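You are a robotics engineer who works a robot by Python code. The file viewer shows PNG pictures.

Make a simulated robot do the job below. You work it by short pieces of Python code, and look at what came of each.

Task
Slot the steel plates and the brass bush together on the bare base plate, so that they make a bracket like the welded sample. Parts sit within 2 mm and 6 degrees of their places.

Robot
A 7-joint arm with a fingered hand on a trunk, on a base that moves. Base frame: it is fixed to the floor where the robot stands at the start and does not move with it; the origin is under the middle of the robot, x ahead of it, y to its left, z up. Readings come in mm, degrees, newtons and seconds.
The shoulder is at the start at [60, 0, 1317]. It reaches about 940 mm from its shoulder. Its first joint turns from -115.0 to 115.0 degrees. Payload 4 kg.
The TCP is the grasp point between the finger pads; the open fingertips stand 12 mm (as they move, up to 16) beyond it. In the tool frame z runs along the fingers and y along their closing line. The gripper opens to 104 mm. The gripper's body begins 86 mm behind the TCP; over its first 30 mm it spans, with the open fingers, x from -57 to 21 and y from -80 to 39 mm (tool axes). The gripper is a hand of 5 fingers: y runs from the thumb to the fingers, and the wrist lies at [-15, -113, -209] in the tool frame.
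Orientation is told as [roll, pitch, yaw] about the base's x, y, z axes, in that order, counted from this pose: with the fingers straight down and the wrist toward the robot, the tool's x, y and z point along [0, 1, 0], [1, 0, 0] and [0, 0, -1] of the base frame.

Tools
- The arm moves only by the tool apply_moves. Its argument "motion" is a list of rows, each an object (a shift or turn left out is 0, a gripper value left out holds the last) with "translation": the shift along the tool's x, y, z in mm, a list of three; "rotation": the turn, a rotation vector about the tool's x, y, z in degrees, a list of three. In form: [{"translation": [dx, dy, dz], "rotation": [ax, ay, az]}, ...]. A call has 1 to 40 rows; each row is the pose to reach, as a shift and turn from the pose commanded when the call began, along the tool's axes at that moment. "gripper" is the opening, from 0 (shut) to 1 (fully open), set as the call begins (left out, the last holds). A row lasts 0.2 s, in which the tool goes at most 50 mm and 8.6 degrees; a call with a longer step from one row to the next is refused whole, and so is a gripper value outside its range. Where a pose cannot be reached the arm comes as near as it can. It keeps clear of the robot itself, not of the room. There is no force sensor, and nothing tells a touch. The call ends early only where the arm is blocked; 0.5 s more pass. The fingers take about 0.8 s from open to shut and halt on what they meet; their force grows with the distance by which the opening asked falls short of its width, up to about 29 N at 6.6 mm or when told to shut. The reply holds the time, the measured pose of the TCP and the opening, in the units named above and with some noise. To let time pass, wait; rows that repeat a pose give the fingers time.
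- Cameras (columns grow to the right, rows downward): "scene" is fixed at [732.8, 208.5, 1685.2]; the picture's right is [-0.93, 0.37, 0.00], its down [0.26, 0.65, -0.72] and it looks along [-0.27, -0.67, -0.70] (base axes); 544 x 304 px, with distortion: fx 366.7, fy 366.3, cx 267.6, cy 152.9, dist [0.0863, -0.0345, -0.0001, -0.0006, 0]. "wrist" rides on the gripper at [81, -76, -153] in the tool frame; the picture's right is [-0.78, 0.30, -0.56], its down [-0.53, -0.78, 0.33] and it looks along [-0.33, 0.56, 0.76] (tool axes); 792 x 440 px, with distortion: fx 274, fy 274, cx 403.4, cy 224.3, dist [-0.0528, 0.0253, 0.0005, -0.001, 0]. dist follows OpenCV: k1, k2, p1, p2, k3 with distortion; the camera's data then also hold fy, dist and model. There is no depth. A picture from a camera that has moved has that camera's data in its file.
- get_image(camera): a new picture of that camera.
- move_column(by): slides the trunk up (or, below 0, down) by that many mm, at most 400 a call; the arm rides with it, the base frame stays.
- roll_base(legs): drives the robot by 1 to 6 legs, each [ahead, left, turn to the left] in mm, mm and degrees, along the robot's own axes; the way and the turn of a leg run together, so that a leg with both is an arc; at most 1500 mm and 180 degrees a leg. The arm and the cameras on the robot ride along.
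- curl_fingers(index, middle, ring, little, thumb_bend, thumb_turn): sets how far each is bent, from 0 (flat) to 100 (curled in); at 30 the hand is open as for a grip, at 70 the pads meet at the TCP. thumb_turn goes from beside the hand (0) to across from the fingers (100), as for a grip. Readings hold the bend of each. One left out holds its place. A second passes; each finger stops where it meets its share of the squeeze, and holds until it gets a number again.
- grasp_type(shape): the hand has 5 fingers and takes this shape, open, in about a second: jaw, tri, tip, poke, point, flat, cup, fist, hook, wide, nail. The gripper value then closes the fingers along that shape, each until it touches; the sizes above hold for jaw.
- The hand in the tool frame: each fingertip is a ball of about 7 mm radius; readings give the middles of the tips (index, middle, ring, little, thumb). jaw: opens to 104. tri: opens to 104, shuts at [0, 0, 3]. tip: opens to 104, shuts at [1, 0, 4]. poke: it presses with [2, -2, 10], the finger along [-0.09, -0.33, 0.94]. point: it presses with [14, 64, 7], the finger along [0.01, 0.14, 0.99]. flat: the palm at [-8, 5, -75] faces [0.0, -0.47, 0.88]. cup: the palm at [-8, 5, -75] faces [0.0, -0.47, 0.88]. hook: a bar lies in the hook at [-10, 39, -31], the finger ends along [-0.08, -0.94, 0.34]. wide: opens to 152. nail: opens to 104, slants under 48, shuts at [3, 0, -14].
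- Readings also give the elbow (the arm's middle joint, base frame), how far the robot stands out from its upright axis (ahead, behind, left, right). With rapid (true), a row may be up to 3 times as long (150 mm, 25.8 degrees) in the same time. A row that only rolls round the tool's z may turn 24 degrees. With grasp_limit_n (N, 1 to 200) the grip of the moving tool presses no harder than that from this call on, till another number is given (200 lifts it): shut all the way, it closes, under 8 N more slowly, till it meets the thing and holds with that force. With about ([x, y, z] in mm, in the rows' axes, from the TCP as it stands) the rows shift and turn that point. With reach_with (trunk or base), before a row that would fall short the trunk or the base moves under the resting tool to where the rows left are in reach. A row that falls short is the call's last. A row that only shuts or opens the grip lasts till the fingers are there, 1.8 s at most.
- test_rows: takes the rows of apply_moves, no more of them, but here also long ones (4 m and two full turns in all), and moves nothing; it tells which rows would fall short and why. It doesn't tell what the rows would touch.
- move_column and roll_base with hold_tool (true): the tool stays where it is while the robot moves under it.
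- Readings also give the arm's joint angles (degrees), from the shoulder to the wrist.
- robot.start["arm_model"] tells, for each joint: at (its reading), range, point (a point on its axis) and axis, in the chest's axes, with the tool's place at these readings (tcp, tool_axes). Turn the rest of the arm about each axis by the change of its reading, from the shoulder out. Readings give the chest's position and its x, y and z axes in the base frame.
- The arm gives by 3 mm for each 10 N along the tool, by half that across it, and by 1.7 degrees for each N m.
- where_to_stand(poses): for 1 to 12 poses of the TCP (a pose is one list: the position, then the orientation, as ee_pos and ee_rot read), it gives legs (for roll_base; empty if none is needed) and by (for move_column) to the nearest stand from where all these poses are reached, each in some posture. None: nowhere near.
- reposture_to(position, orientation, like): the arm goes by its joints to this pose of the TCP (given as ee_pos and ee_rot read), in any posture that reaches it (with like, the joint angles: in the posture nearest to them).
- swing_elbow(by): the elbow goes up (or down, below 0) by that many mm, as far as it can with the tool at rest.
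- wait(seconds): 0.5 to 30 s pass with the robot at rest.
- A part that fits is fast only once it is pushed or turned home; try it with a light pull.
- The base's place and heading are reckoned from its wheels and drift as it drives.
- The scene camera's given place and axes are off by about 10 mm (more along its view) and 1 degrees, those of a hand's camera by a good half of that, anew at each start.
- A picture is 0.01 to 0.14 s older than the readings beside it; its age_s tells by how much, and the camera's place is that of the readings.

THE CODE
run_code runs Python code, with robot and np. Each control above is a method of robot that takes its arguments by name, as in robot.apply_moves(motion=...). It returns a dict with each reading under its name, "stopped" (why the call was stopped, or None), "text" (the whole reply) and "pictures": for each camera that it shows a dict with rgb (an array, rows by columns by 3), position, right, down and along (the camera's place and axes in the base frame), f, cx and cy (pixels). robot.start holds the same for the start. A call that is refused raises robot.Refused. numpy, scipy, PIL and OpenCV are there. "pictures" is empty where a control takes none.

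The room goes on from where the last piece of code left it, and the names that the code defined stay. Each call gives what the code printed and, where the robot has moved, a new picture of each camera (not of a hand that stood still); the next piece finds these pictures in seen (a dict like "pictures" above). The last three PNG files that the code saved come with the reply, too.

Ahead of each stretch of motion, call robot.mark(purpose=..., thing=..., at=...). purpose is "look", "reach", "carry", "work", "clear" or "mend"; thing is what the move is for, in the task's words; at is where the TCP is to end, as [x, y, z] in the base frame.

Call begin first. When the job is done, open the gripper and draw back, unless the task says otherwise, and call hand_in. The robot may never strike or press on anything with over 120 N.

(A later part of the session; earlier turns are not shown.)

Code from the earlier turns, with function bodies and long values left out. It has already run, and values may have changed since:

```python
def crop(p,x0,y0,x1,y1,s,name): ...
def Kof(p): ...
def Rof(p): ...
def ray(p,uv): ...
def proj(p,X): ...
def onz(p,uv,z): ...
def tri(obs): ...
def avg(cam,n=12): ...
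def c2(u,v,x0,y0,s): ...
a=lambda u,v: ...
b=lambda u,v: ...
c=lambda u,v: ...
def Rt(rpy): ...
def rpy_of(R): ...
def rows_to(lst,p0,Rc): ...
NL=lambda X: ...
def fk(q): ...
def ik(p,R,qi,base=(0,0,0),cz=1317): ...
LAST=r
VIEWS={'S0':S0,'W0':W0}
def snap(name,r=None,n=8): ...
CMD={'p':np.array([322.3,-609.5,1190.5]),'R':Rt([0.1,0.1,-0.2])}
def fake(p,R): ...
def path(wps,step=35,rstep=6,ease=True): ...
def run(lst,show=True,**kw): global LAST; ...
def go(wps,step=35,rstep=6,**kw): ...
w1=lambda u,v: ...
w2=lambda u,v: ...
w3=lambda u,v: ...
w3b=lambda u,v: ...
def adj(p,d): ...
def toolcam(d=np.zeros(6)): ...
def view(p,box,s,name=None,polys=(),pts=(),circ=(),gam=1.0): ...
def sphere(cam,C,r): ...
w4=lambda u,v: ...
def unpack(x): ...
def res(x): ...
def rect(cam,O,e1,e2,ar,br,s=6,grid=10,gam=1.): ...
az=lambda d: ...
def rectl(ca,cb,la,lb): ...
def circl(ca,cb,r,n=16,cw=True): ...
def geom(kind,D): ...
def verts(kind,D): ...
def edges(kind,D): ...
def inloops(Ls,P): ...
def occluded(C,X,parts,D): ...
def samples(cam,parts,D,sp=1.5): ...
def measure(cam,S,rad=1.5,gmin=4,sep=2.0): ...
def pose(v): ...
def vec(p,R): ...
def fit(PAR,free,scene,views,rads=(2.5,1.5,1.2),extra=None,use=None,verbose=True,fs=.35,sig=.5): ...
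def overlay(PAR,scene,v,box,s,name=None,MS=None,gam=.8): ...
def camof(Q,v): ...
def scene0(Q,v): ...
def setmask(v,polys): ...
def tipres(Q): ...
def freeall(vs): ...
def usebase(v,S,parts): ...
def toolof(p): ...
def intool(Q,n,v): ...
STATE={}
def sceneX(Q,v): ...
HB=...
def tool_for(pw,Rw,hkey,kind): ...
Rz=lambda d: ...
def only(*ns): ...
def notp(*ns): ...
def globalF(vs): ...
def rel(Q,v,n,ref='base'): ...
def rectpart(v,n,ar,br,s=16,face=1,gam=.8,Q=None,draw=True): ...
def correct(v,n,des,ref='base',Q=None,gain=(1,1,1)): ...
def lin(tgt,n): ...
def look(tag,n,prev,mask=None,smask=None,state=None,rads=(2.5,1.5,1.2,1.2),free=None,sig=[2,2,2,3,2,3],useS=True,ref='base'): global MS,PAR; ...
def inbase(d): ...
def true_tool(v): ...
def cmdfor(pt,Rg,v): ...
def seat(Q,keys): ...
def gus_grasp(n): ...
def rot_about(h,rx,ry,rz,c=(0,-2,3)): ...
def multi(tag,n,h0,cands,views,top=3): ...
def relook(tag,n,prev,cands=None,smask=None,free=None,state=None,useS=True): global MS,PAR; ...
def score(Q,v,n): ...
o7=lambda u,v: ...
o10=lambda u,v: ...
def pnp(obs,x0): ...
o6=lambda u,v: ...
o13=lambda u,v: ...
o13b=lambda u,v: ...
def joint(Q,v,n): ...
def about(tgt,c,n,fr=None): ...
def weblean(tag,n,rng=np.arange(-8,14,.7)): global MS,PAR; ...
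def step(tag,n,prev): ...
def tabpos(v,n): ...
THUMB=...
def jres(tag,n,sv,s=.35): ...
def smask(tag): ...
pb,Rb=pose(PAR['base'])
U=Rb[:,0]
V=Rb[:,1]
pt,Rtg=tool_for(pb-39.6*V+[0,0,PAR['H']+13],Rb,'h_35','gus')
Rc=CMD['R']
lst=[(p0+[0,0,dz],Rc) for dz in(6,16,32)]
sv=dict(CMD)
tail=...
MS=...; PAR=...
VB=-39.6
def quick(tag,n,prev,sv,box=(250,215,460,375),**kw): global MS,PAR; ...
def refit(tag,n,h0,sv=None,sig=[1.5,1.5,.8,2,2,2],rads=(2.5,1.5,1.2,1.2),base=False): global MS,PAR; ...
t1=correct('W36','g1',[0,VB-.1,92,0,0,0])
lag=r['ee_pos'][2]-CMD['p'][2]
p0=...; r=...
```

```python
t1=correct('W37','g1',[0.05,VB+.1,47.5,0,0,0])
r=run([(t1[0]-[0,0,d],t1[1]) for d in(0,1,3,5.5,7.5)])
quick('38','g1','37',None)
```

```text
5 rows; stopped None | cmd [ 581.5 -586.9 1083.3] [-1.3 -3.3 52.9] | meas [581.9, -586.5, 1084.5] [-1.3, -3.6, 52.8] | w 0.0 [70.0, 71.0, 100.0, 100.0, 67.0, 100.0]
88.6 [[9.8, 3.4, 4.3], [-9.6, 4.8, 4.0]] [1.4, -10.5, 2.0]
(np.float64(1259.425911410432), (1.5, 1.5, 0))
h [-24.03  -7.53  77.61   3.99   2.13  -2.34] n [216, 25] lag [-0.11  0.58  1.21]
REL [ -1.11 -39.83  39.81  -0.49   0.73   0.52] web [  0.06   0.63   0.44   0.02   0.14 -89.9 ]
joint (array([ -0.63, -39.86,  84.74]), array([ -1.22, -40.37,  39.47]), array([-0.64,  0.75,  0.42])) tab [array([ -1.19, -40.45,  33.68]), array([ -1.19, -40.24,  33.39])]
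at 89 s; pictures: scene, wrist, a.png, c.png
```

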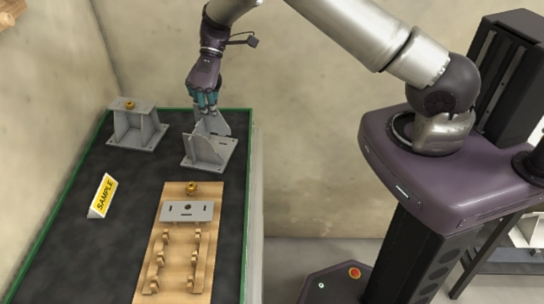

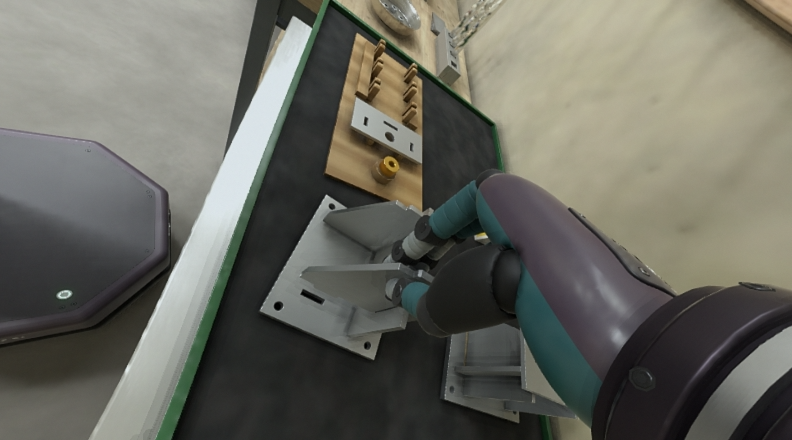

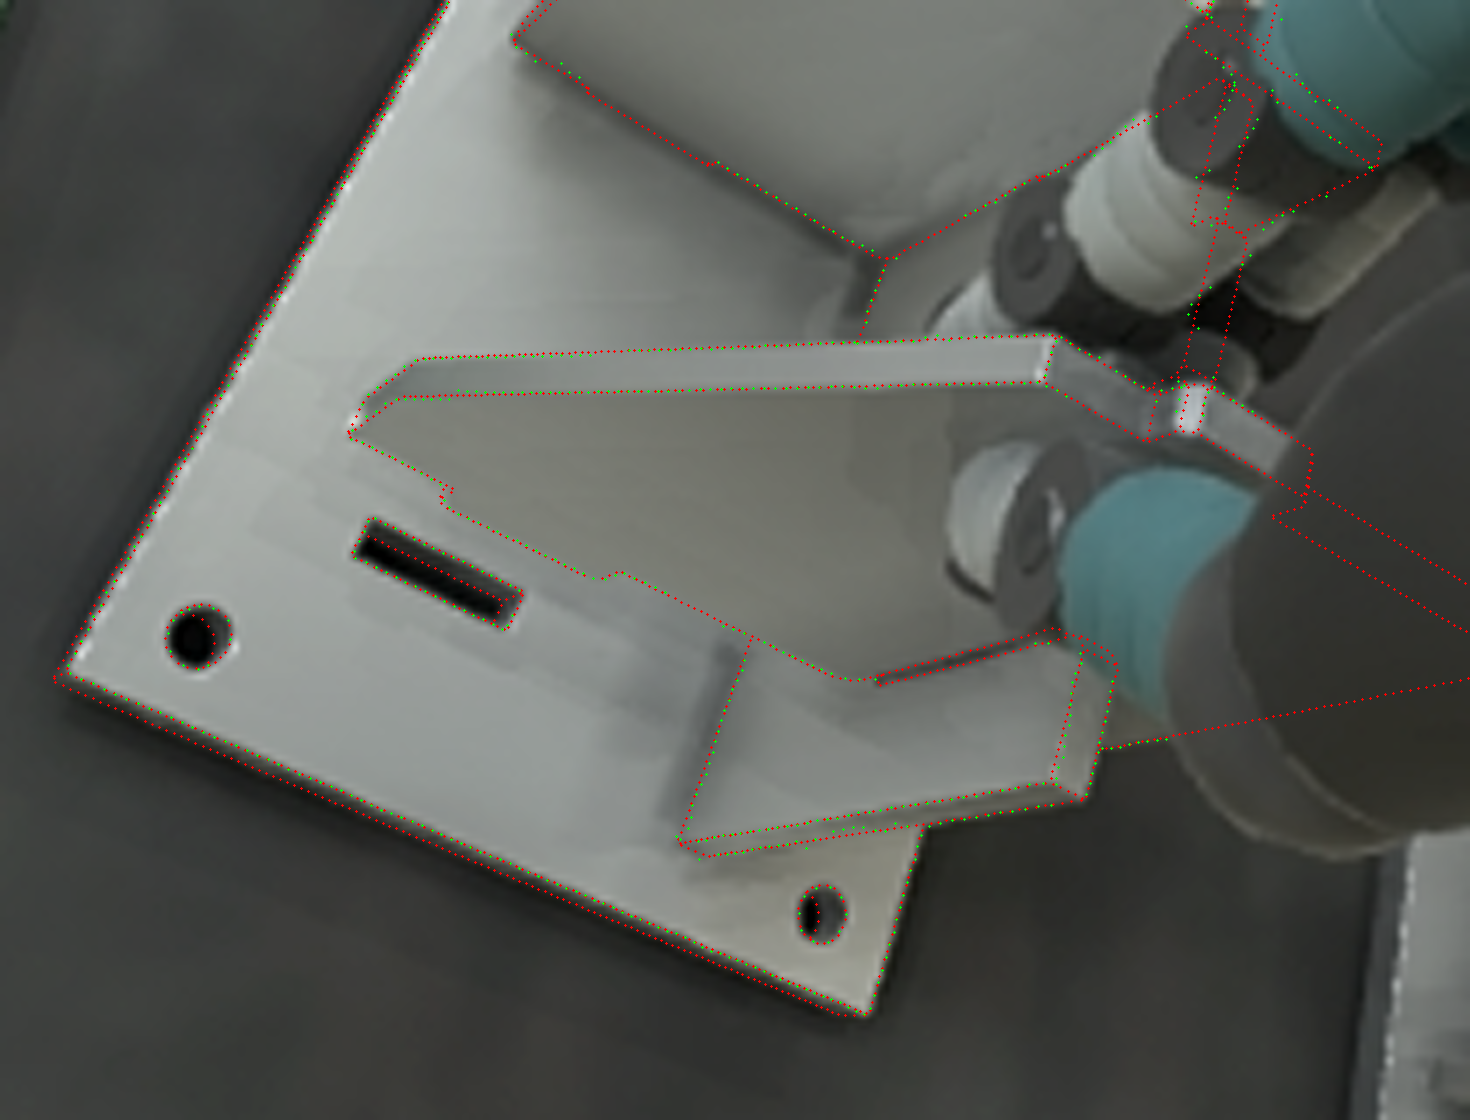

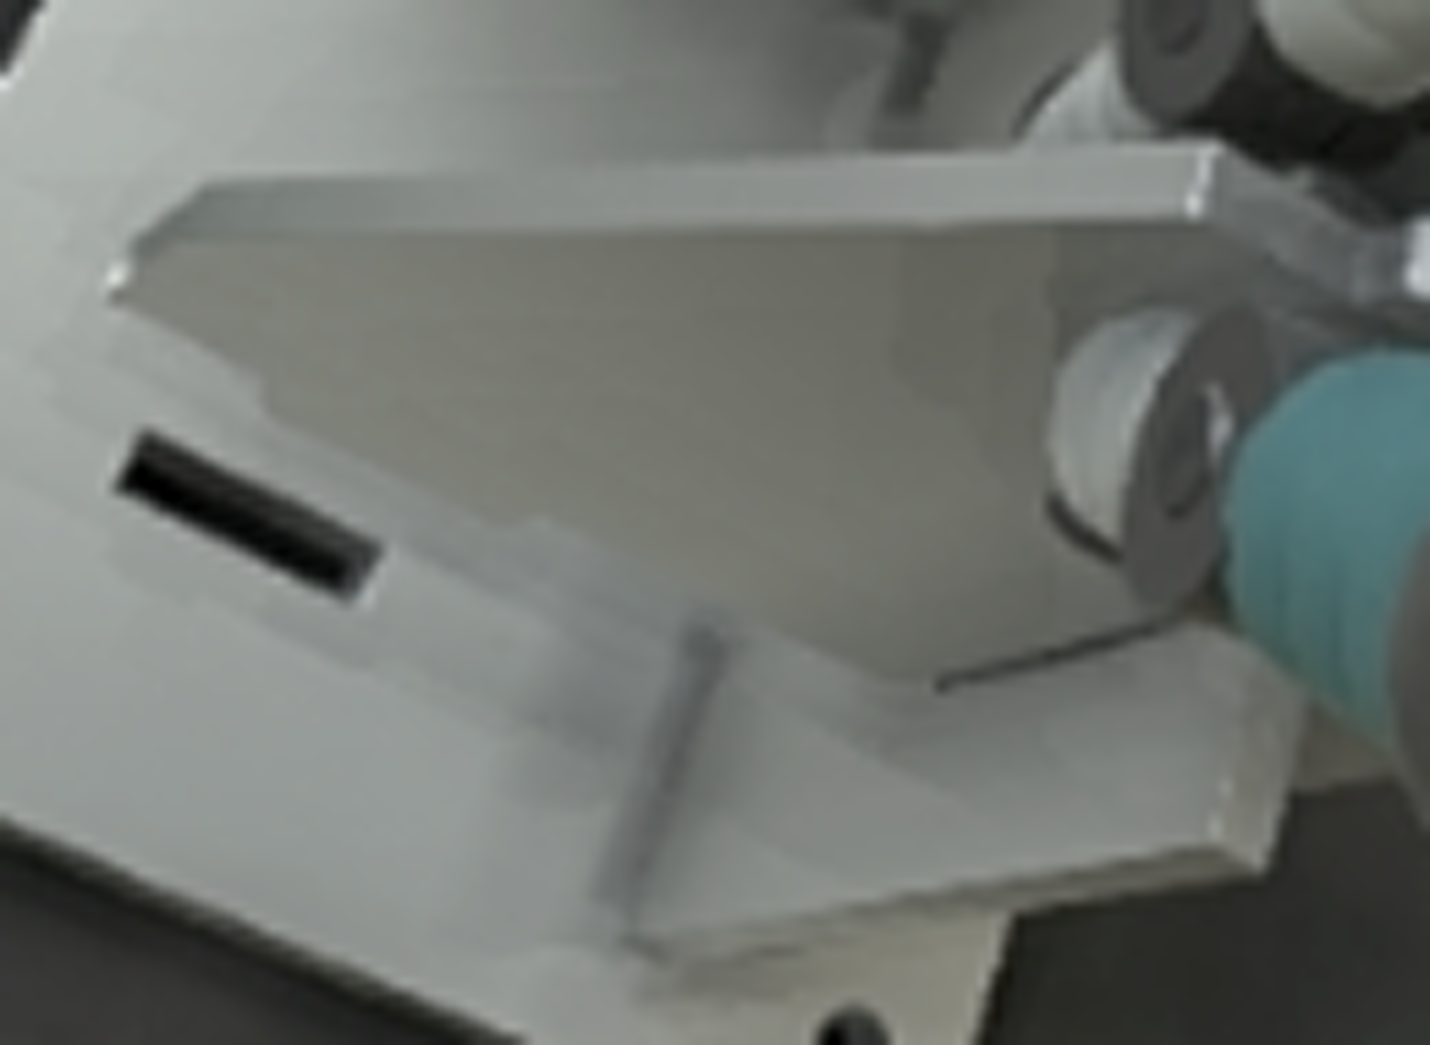

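```python
t1=correct('W38','g1',[-.3,VB-.1,36,-.1,0.1,0.3])
r=run([(t1[0]-[0,0,d],t1[1]) for d in(0,5,12,19,24,27)])
quick('39','g1','38',-1)
```

```text
6 rows; stopped None | cmd [ 581.3 -587.1 1052.3] [-1.9 -3.7 52.7] | meas [581.9, -588.6, 1054.0] [-1.7, -3.8, 52.7] | w 0.0 [70.0, 71.0, 100.0, 100.0, 67.0, 100.0]
90.2 [[9.8, 3.4, 4.3], [-7.8, 3.9, 3.5]] [1.4, -10.5, 2.0]
(np.float64(1306.3468871805192), (0, 0, 0))
h [-23.72  -7.47  77.78   3.95   2.42  -2.29] n [208, 15] lag [ 0.04 -0.28  0.57]
REL [ -0.35 -40.41   8.07  -0.26   0.68   0.45] web [ -0.13   0.48   0.44   0.04   0.15 -89.95]
joint (array([  0.31, -40.55,  53.01]), array([ -0.25, -40.87,   7.74]), array([-0.41,  0.72,  0.4 ])) tab [array([ -0.42, -40.92,   1.89]), array([ -0.43, -40.74,   1.62])]
at 90 s; pictures: scene, wrist, a.png, c.png
```

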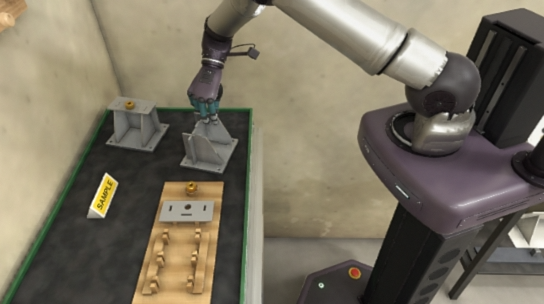

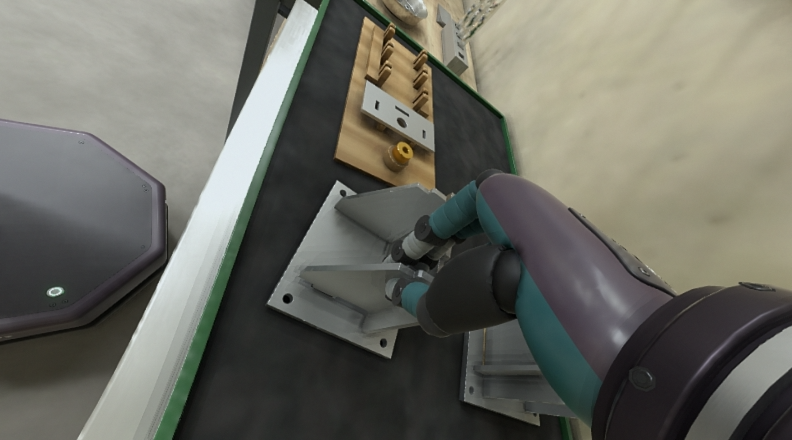

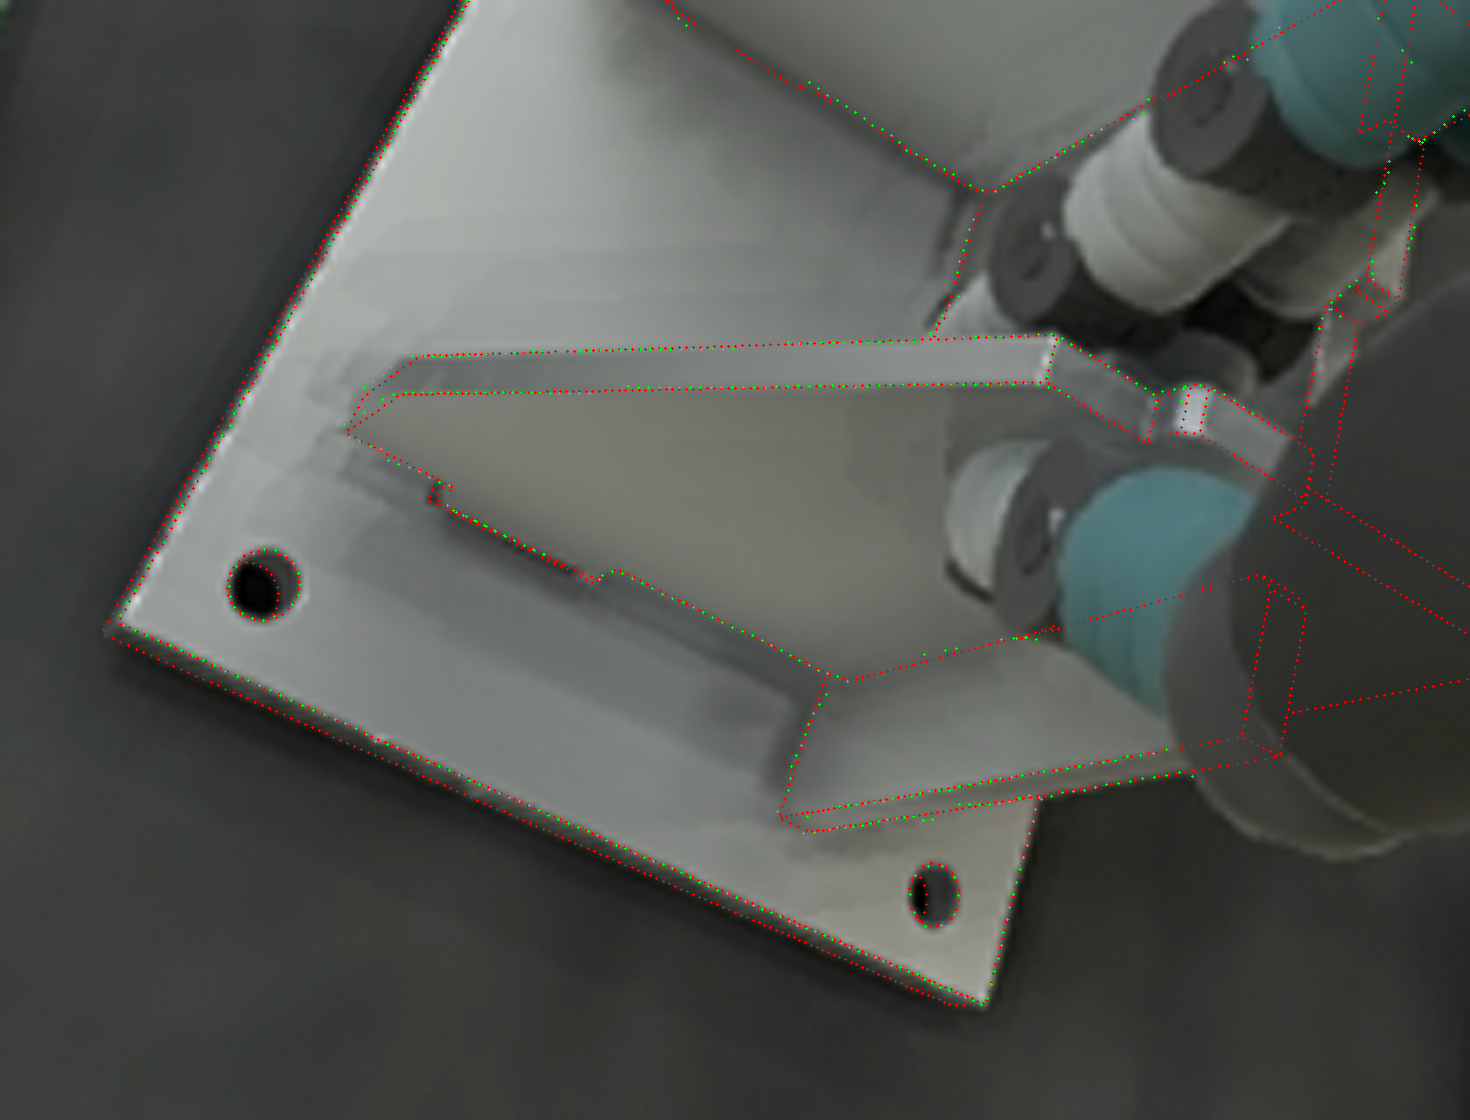

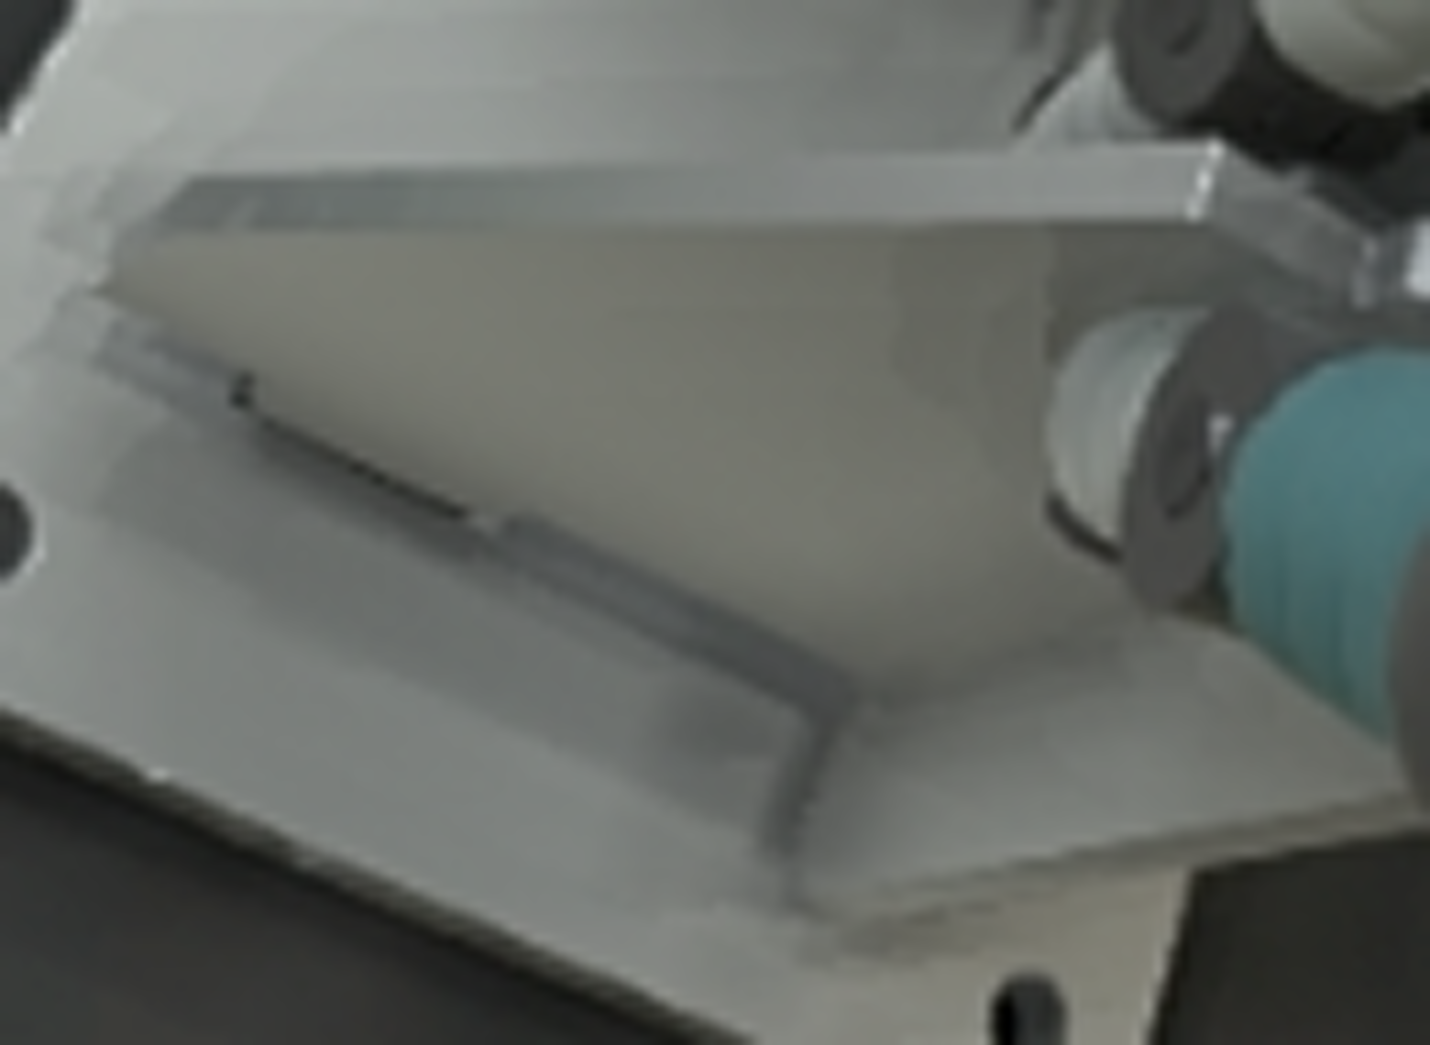

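```python
p0=CMD['p']+.8*V+.2*U
r=run([(p0-[0,0,d],CMD['R']) for d in(0,.3,2,4)])
quick('40','g1','39',-1)
```

```text
4 rows; stopped None | cmd [ 581.9 -586.6 1048.3] [-1.9 -3.7 52.7] | meas [581.5, -586.6, 1050.7] [-1.8, -3.8, 52.7] | w 0.0 [70.0, 71.0, 100.0, 100.0, 67.0, 100.0]
91.4 [[9.8, 3.4, 4.3], [-9.3, 3.8, 3.4]] [1.4, -10.5, 2.0]
(np.float64(1221.0957205896912), (0, 0, 0))
h [-23.73  -8.22  77.44   4.21   2.25  -1.79] n [198, 14] lag [-0.19  0.07  0.96]
REL [ -0.37 -40.29   4.81  -0.54   0.4   -0.08] web [ -0.13   0.54   0.44  -0.06   0.14 -89.92]
joint (array([ -0.03, -40.28,  49.74]), array([ -0.3 , -40.81,   4.47]), array([-0.68,  0.34, -0.16])) tab [array([ -0.41, -40.27,  -1.66]), array([ -0.41, -40.3 ,  -1.82])]
at 91 s; pictures: scene, wrist, a.png, c.png
```

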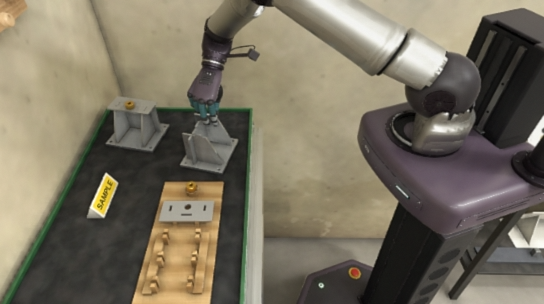

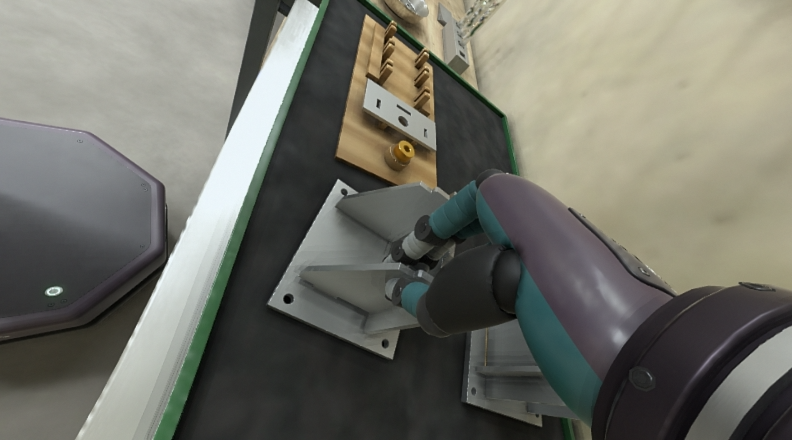

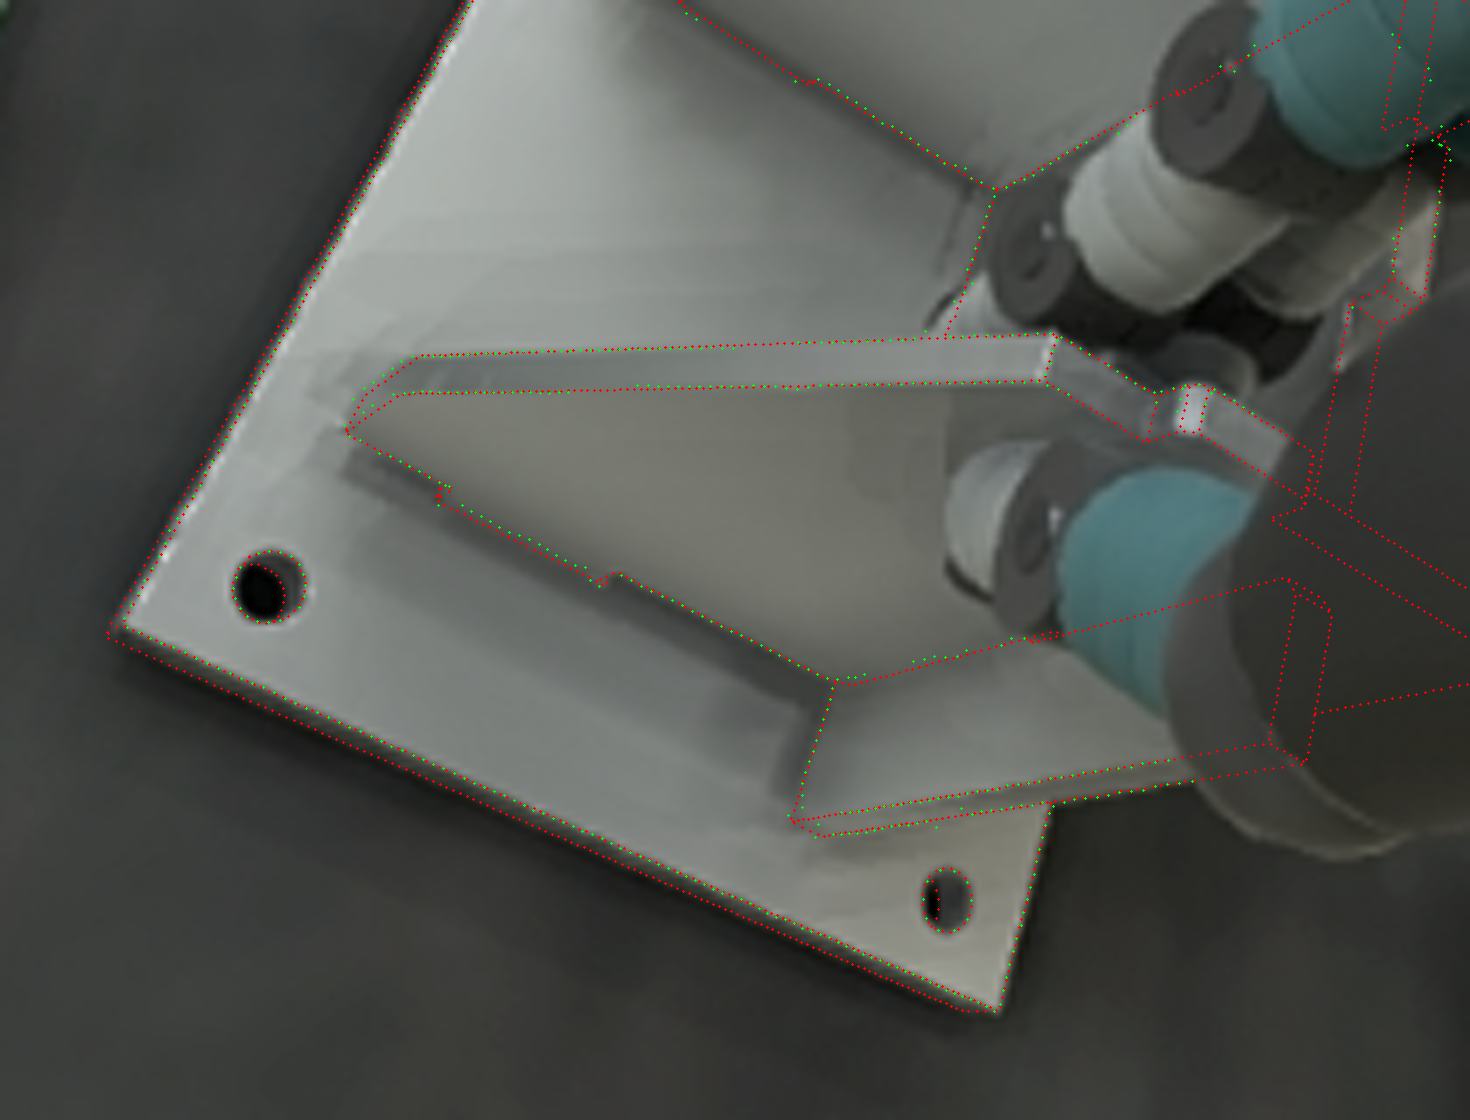

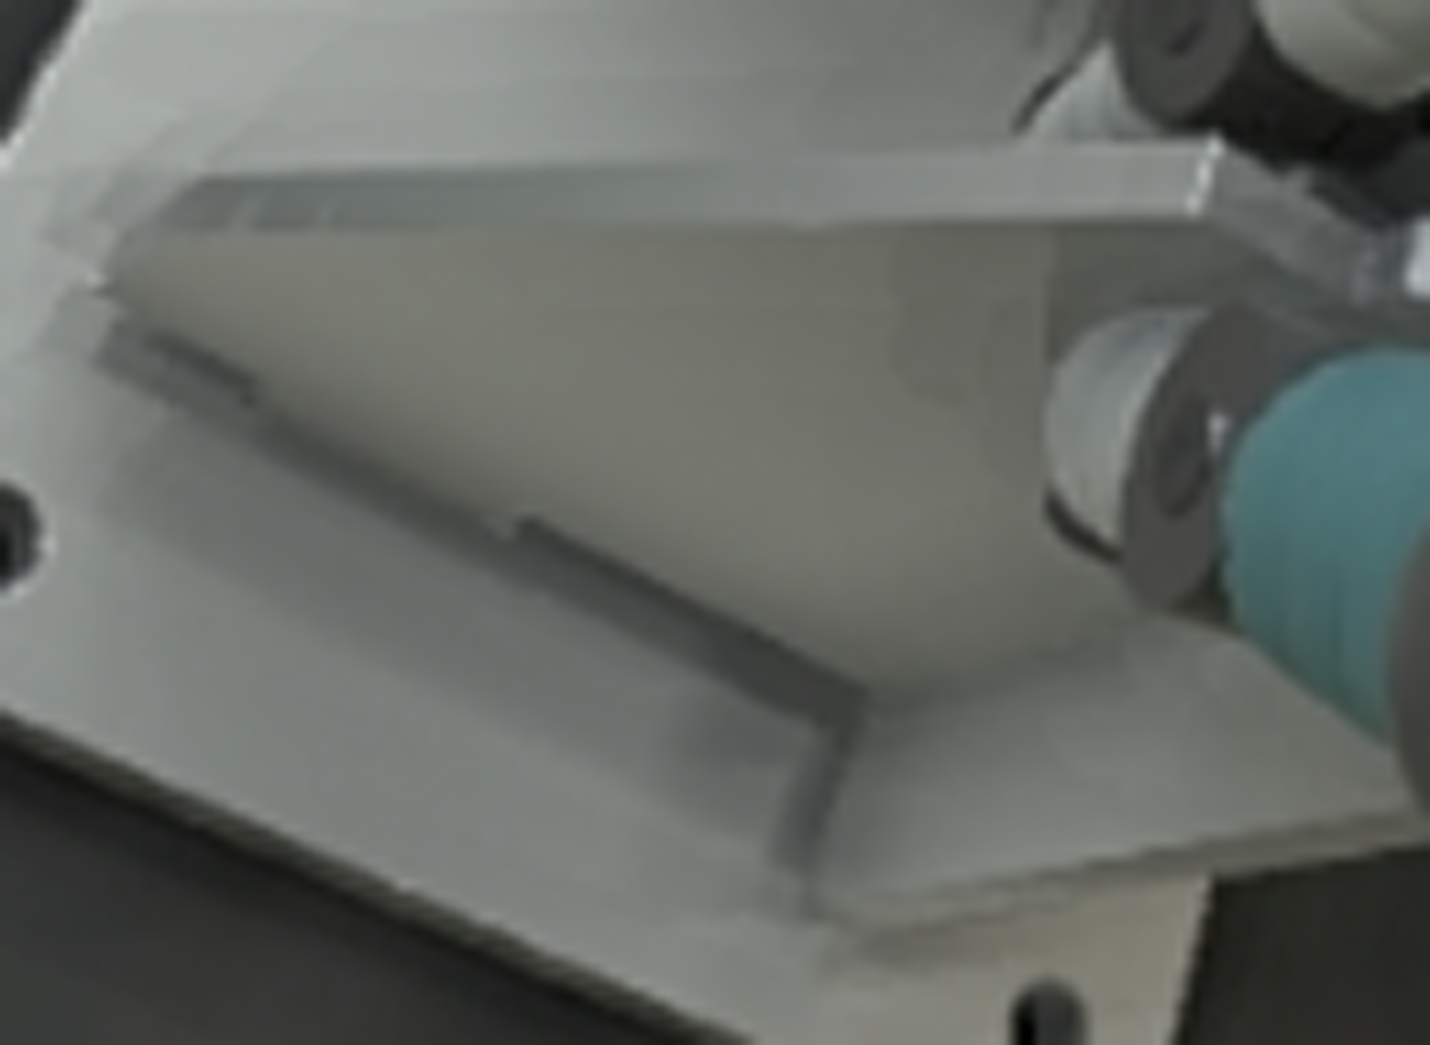

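```python
pg_,Rg_=sceneX(PAR,'W40')[1]['g1'][1]
t1=correct('W40','g1',[-.1,-38.9,-1.3,0.4,0,0.3])
r=run([(p+[0,0,dz],R) for (p,R),dz in zip(about(t1,pg_,3,[.6,.9,1]),(2.2,1.2,0))])
quick('41','g1','40',-1)
```

```text
3 rows; stopped None | cmd [ 581.7 -586.5 1042. ] [-2.3 -4.7 53.1] | meas [581.7, -586.5, 1045.3] [-2.3, -4.6, 53.1] | w 0.0 [70.0, 71.0, 100.0, 100.0, 67.0, 100.0]
92.4 [[9.8, 3.4, 4.3], [-8.9, 2.9, 4.5]] [1.3, -10.9, 2.2]
(np.float64(1234.0967392363107), (1.5, 0, 2))
h [-23.09  -9.69  77.05   4.99   2.46  -1.01] n [210, 14] lag [0.44 0.08 2.54]
REL [ -0.12 -40.29   0.59  -0.6    0.15  -0.4 ] web [ -0.11   0.57   0.43  -0.05   0.14 -89.89]
joint (array([ -0.01, -40.27,  45.53]), array([ -0.09, -40.86,   0.26]), array([-0.75,  0.1 , -0.51])) tab [array([ -0.14, -39.95,  -6.15]), array([ -0.14, -40.1 ,  -6.2 ])]
at 92 s; pictures: scene, wrist, a.png, c.png
```

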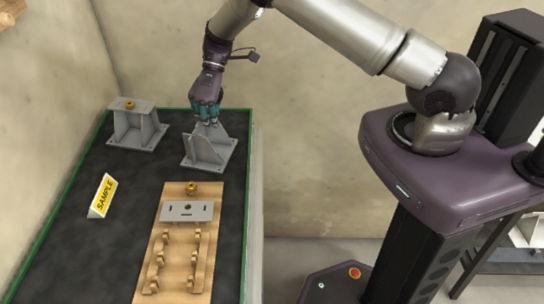

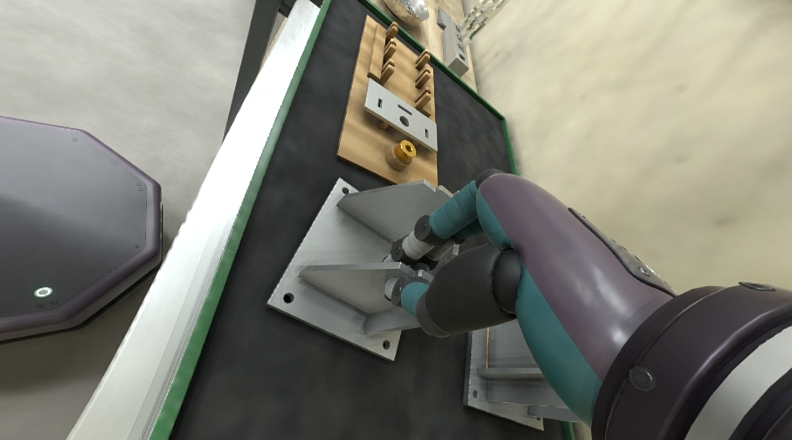

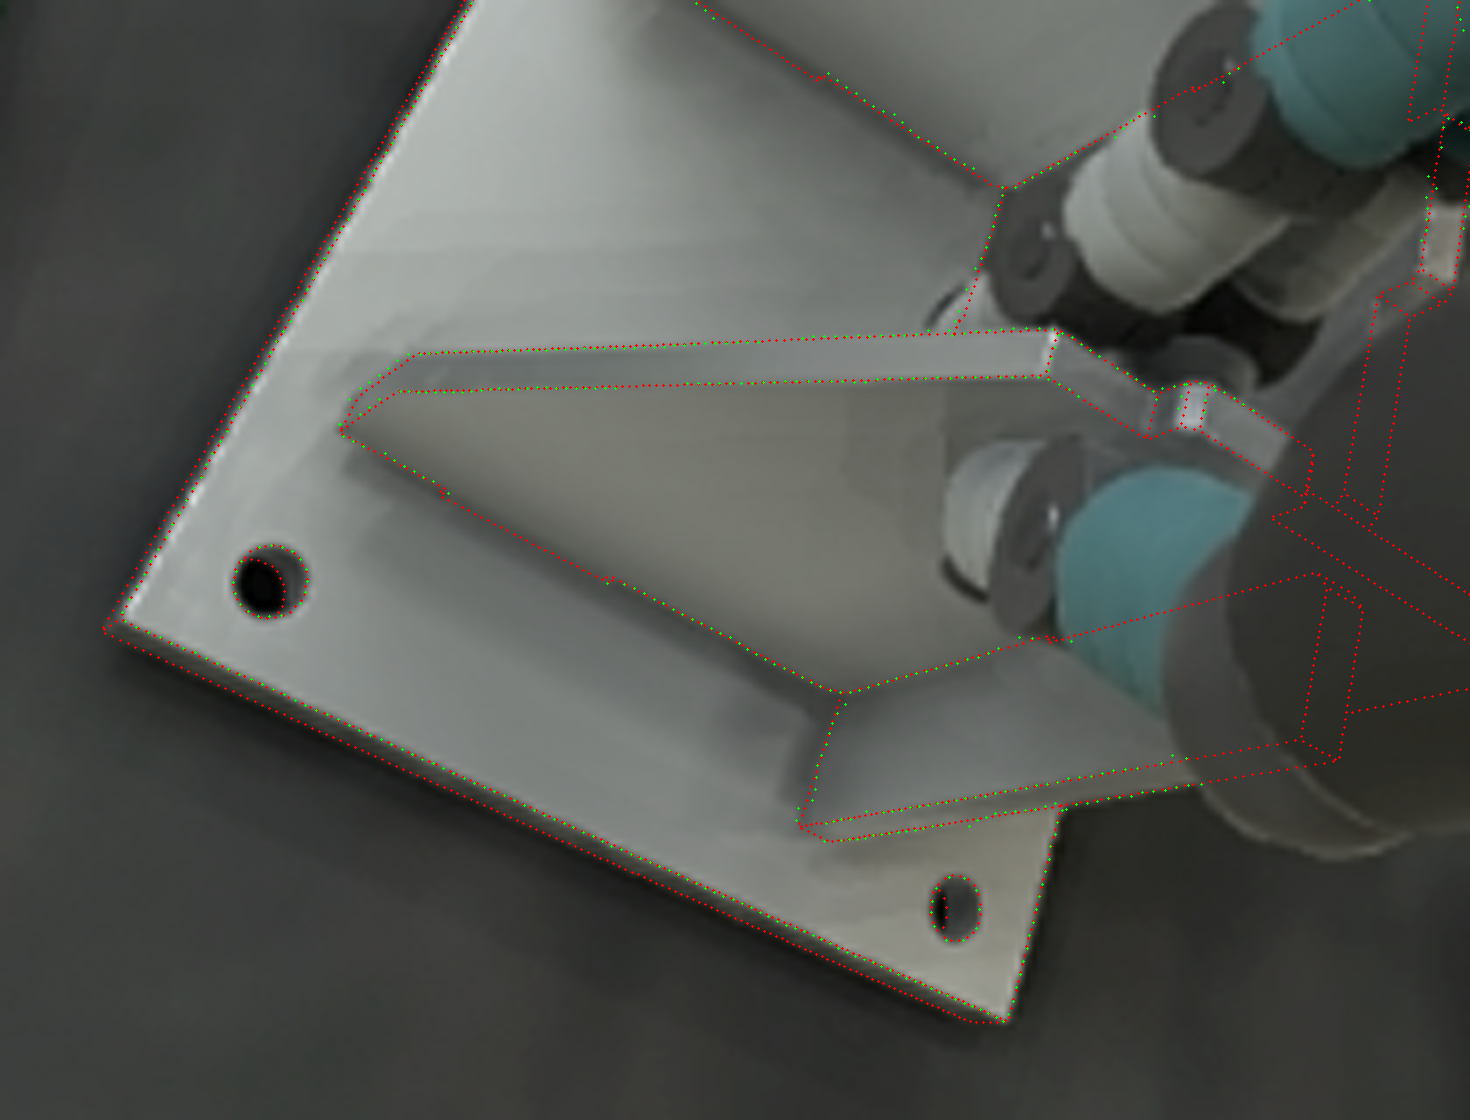

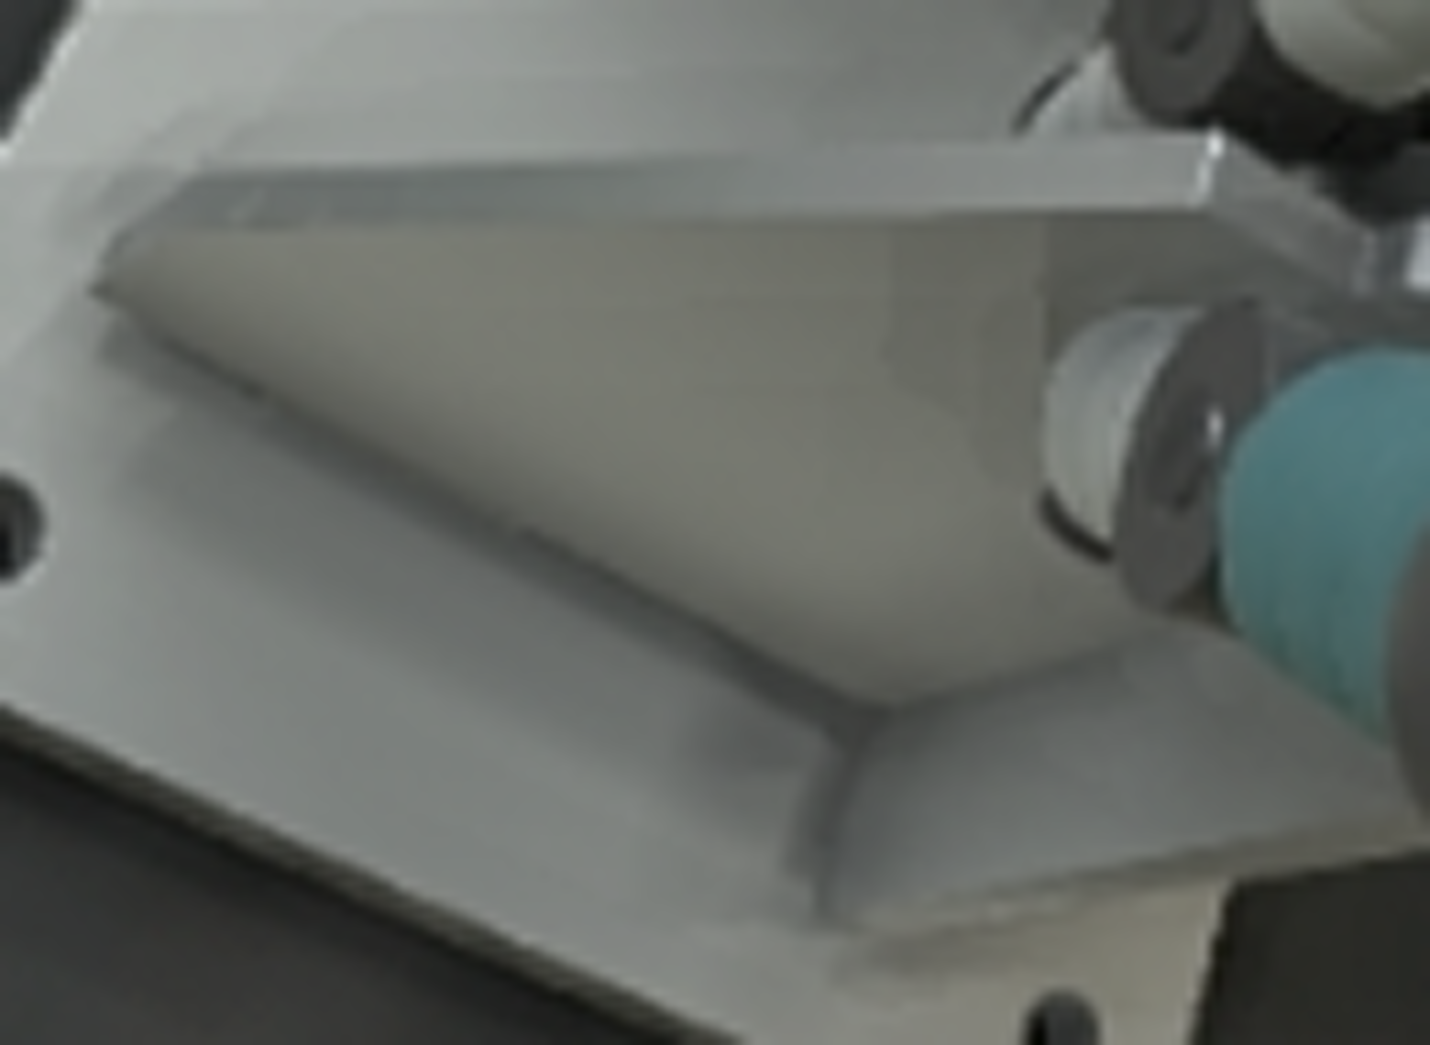

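```python
import inspect
print(CMD, rpy_of(CMD['R']))
print({k:np.round(v,2) for k,v in PAR.items() if not k.startswith('d')})
print(STATE.keys(), HB)
```

```text
{'p': array([ 581.67 , -586.455, 1042.035]), 'R': array([[-0.797,  0.598,  0.08 ],
       [ 0.603,  0.797,  0.041],
       [-0.039,  0.081, -0.996]])} [-2.269 -4.67  53.099]
{'gv': np.float64(40.13), 'H': np.float64(89.75), 'slit': np.float64(5.99), 'wW': np.float64(120.22), 'wbt': np.float64(29.81), 'wtt': np.float64(23.23), 'hb': np.float64(6.89), 'ht': np.float64(5.89), 't': np.float64(4.88), 'gb': np.float64(48.86), 'gbt': np.float64(22.63), 'gt': np.float64(18.96), 'gtt': np.float64(15.65), 'gtoe': np.float64(74.49), 'gbk': np.float64(24.99), 'gfr': np.float64(38.94), 'gth': np.float64(18.19), 'bu': np.float64(25.27), 'bh': np.float64(12.06), 'bL': np.float64(120.56), 'bW': np.float64(140.63), 'sw': np.float64(5.83), 'swl': np.float64(31.24), 'sgl': np.float64(23.92), 'bhr': np.float64(3.94), 'bt': np.float64(8.0), 'tu': np.float64(12.02), 'tL': np.float64(57.84), 'tW': np.float64(120.29), 'tsw': np.float64(5.94), 'tswl': np.float64(25.04), 'tsgl': np.float64(17.04), 'th': np.float64(22.97), 'thr': np.float64(8.55), 'tt': np.float64(4.95), 'ur': np.float64(11.61), 'uri': np.float64(5.38), 'uh': np.float64(14.5), 'biasW': np.float64(0.06), 'biasS': np.float64(0.13), 'he': array([-0.13,  1.47,  0.42,  0.29, -0.18, -0.33]), 'sc': array([ 7.32, -3.68,  8.93,  0.38, -0.57, -1.03]), 'base': array([ 624.15, -572.25,  967.36,    0.  ,    0.  ,  -35.39]), 'top': array([ 711.29, -351.78,  977.45,    0.  ,    0.  ,   69.57]), 'web': array([ 769.93, -194.46,  974.81,   -0.12,    0.  ,  -20.46]), 'g1': array([ 754.69, -306.44,  975.15,   -0.08,    0.  ,  -20.48]), 'g2': array([ 774.13, -254.85,  974.98,   -0.1 ,    0.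  ,  -20.49]), 'bush': array([ 682.47, -428.82,  978.67,    0.  ,    0.  ,    0.  ]), 'web5': array([ 769.76, -194.2 ,  974.78,    2.37,    0.08,  -20.42]), 'h_6': array([-1.22, -4.1 , 77.63,  1.04, -0.05, -1.19]), 'h_7': array([-1.64, -6.43, 78.26,  3.25,  0.42, -2.07]), 'bhv': np.float64(10.07), 'h_8': array([-1.6 , -7.01, 78.  ,  3.54,  0.42, -2.44]), 'h_9': array([-1.59, -7.77, 78.13,  4.24,  0.53, -2.75]), 'h_10': array([-1.78, -6.39, 78.  ,  3.15,  0.33, -2.65]), 'webP': array([ 624.39, -571.72,  967.8 ,   -0.05,    0.14, -125.28]), 'webL': array([ 624.17, -571.02,  967.66,   10.75,    0.24, -124.58]), 'h_14': array([-26.07,  -4.69,  76.48,   1.21,  -0.01,   0.05]), 'h_15': array([-24.68,  -3.58,  77.35,   1.93,   1.36,  -3.08]), 'h_16': array([-21.99,  -2.58,  78.43,   3.55,   3.67, -10.29]), 'h_17': array([-21.55,  -3.03,  78.73,   3.59,   3.77,  -9.13]), 'h_18': array([-21.53,  -3.21,  78.46,   3.57,   3.64,  -8.83]), 'h_19': array([-19.19,  -7.93,  78.73,   4.12,   4.4 ,  -3.3 ]), 'web19': array([ 624.15, -572.19,  967.54,    6.37,   -0.08, -126.19]), 'g2_19': array([ 639.2 , -542.06, 1012.92,   -2.87,   -7.48,  -46.6 ]), 'web20': array([ 623.86, -572.06,  968.08,   13.19,   -0.03, -125.59]), 'g2_20': array([ 629.68, -544.69, 1011.43,  -14.52,  -14.79,  -43.63]), 'web21': array([ 624.02, -572.09,  968.41,   14.3 ,   -0.19, -125.48]), 'g2_21': array([ 634.39, -536.5 , 1010.17,   -8.97,  -13.55,  -32.66]), 'h_21': array([-24.3 ,  -5.77,  77.28,   8.22,   0.88,  -5.99]), 'h_22': array([-25.22,  -6.87,  77.02,   8.21,   0.64,  -4.89]), 'h_23': array([-22.13,  -6.76,  77.45,   6.5 ,   0.25,  -0.52]), 'h_24': array([-19.55,  -6.21,  78.56,   5.8 ,   2.03,  -0.05]), 'h_25': array([-20.23,  -6.6 ,  78.15,   6.3 ,   2.02,  -0.56]), 'base0': array([ 624.08, -571.76,  967.39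,    0.  ,    0.  ,  -34.88]), 'h_26': array([-20.53,  -6.87,  78.31,   6.56,   3.16,  -0.1 ]), 'h_27': array([-19.63,  -7.35,  78.4 ,   7.35,   4.63,  -1.39]), 'h_28': array([-19.36,  -7.93,  78.5 ,   8.4 ,   5.49,  -3.9 ]), 'h_29': array([-19.54,  -7.13,  78.75,   7.26,   4.96,  -2.49]), 'h_30': array([-18.99,  -7.13,  78.67,   7.26,   5.33,  -2.83]), 'h_31': array([-19.15,  -6.6 ,  78.84,   7.06,   5.36,  -3.3 ]), 'h_32': array([-19.59,  -6.59,  78.4 ,   7.19,   5.11,  -3.54]), 'g2P': array([ 648.11, -538.91,  967.87,    0.07,    0.03,  -34.61]), 'h_35': array([-25.38,  -6.22,  77.24,   3.23,   1.45,  -2.73]), 'webS': array([ 624.48, -571.79,  967.8 ,    0.02,    0.15, -125.32]), 'h_36': array([-25.27,  -6.37,  77.24,   3.32,   1.52,  -2.7 ]), 'h_37': array([-25.29,  -6.83,  77.31,   3.43,   1.33,  -1.89]), 'h_38': array([-24.03,  -7.53,  77.61,   3.99,   2.13,  -2.34]), 'h_39': array([-23.72,  -7.47,  77.78,   3.95,   2.42,  -2.29]), 'h_40': array([-23.73,  -8.22,  77.44,   4.21,   2.25,  -1.79]), 'h_41': array([-23.09,  -9.69,  77.05,   4.99,   2.46,  -1.01])}
dict_keys(['5', '6', '7', '8', '9', '10', '11', '12', '13', '14', '14x', '15', '16', '17', '18', '19', '20', '21', '21h', '22', '23', '24', '25', '0', '1', '2', '3', '4', '26', '27', '28', '29', '30', '31', '32', '33', '34', '35', '36', '37', '38', '39', '40', '41']) {'web': array([[-1.,  0.,  0.],
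       [ 0.,  1.,  0.],
       [ 0.,  0., -1.]]), 'gus': array([[-1.,  0.,  0.],
       [ 0.,  1.,  0.],
       [ 0.,  0., -1.]]), 'top': array([[ 0.,  1.,  0.],
       [ 1.,  0.,  0.],
       [ 0.,  0., -1.]]), 'bush': array([[ 0.,  1.,  0.],
       [ 1.,  0.,  0.],
       [ 0.,  0., -1.]])}
at 92 s; pictures: none, as the robot has not moved
```

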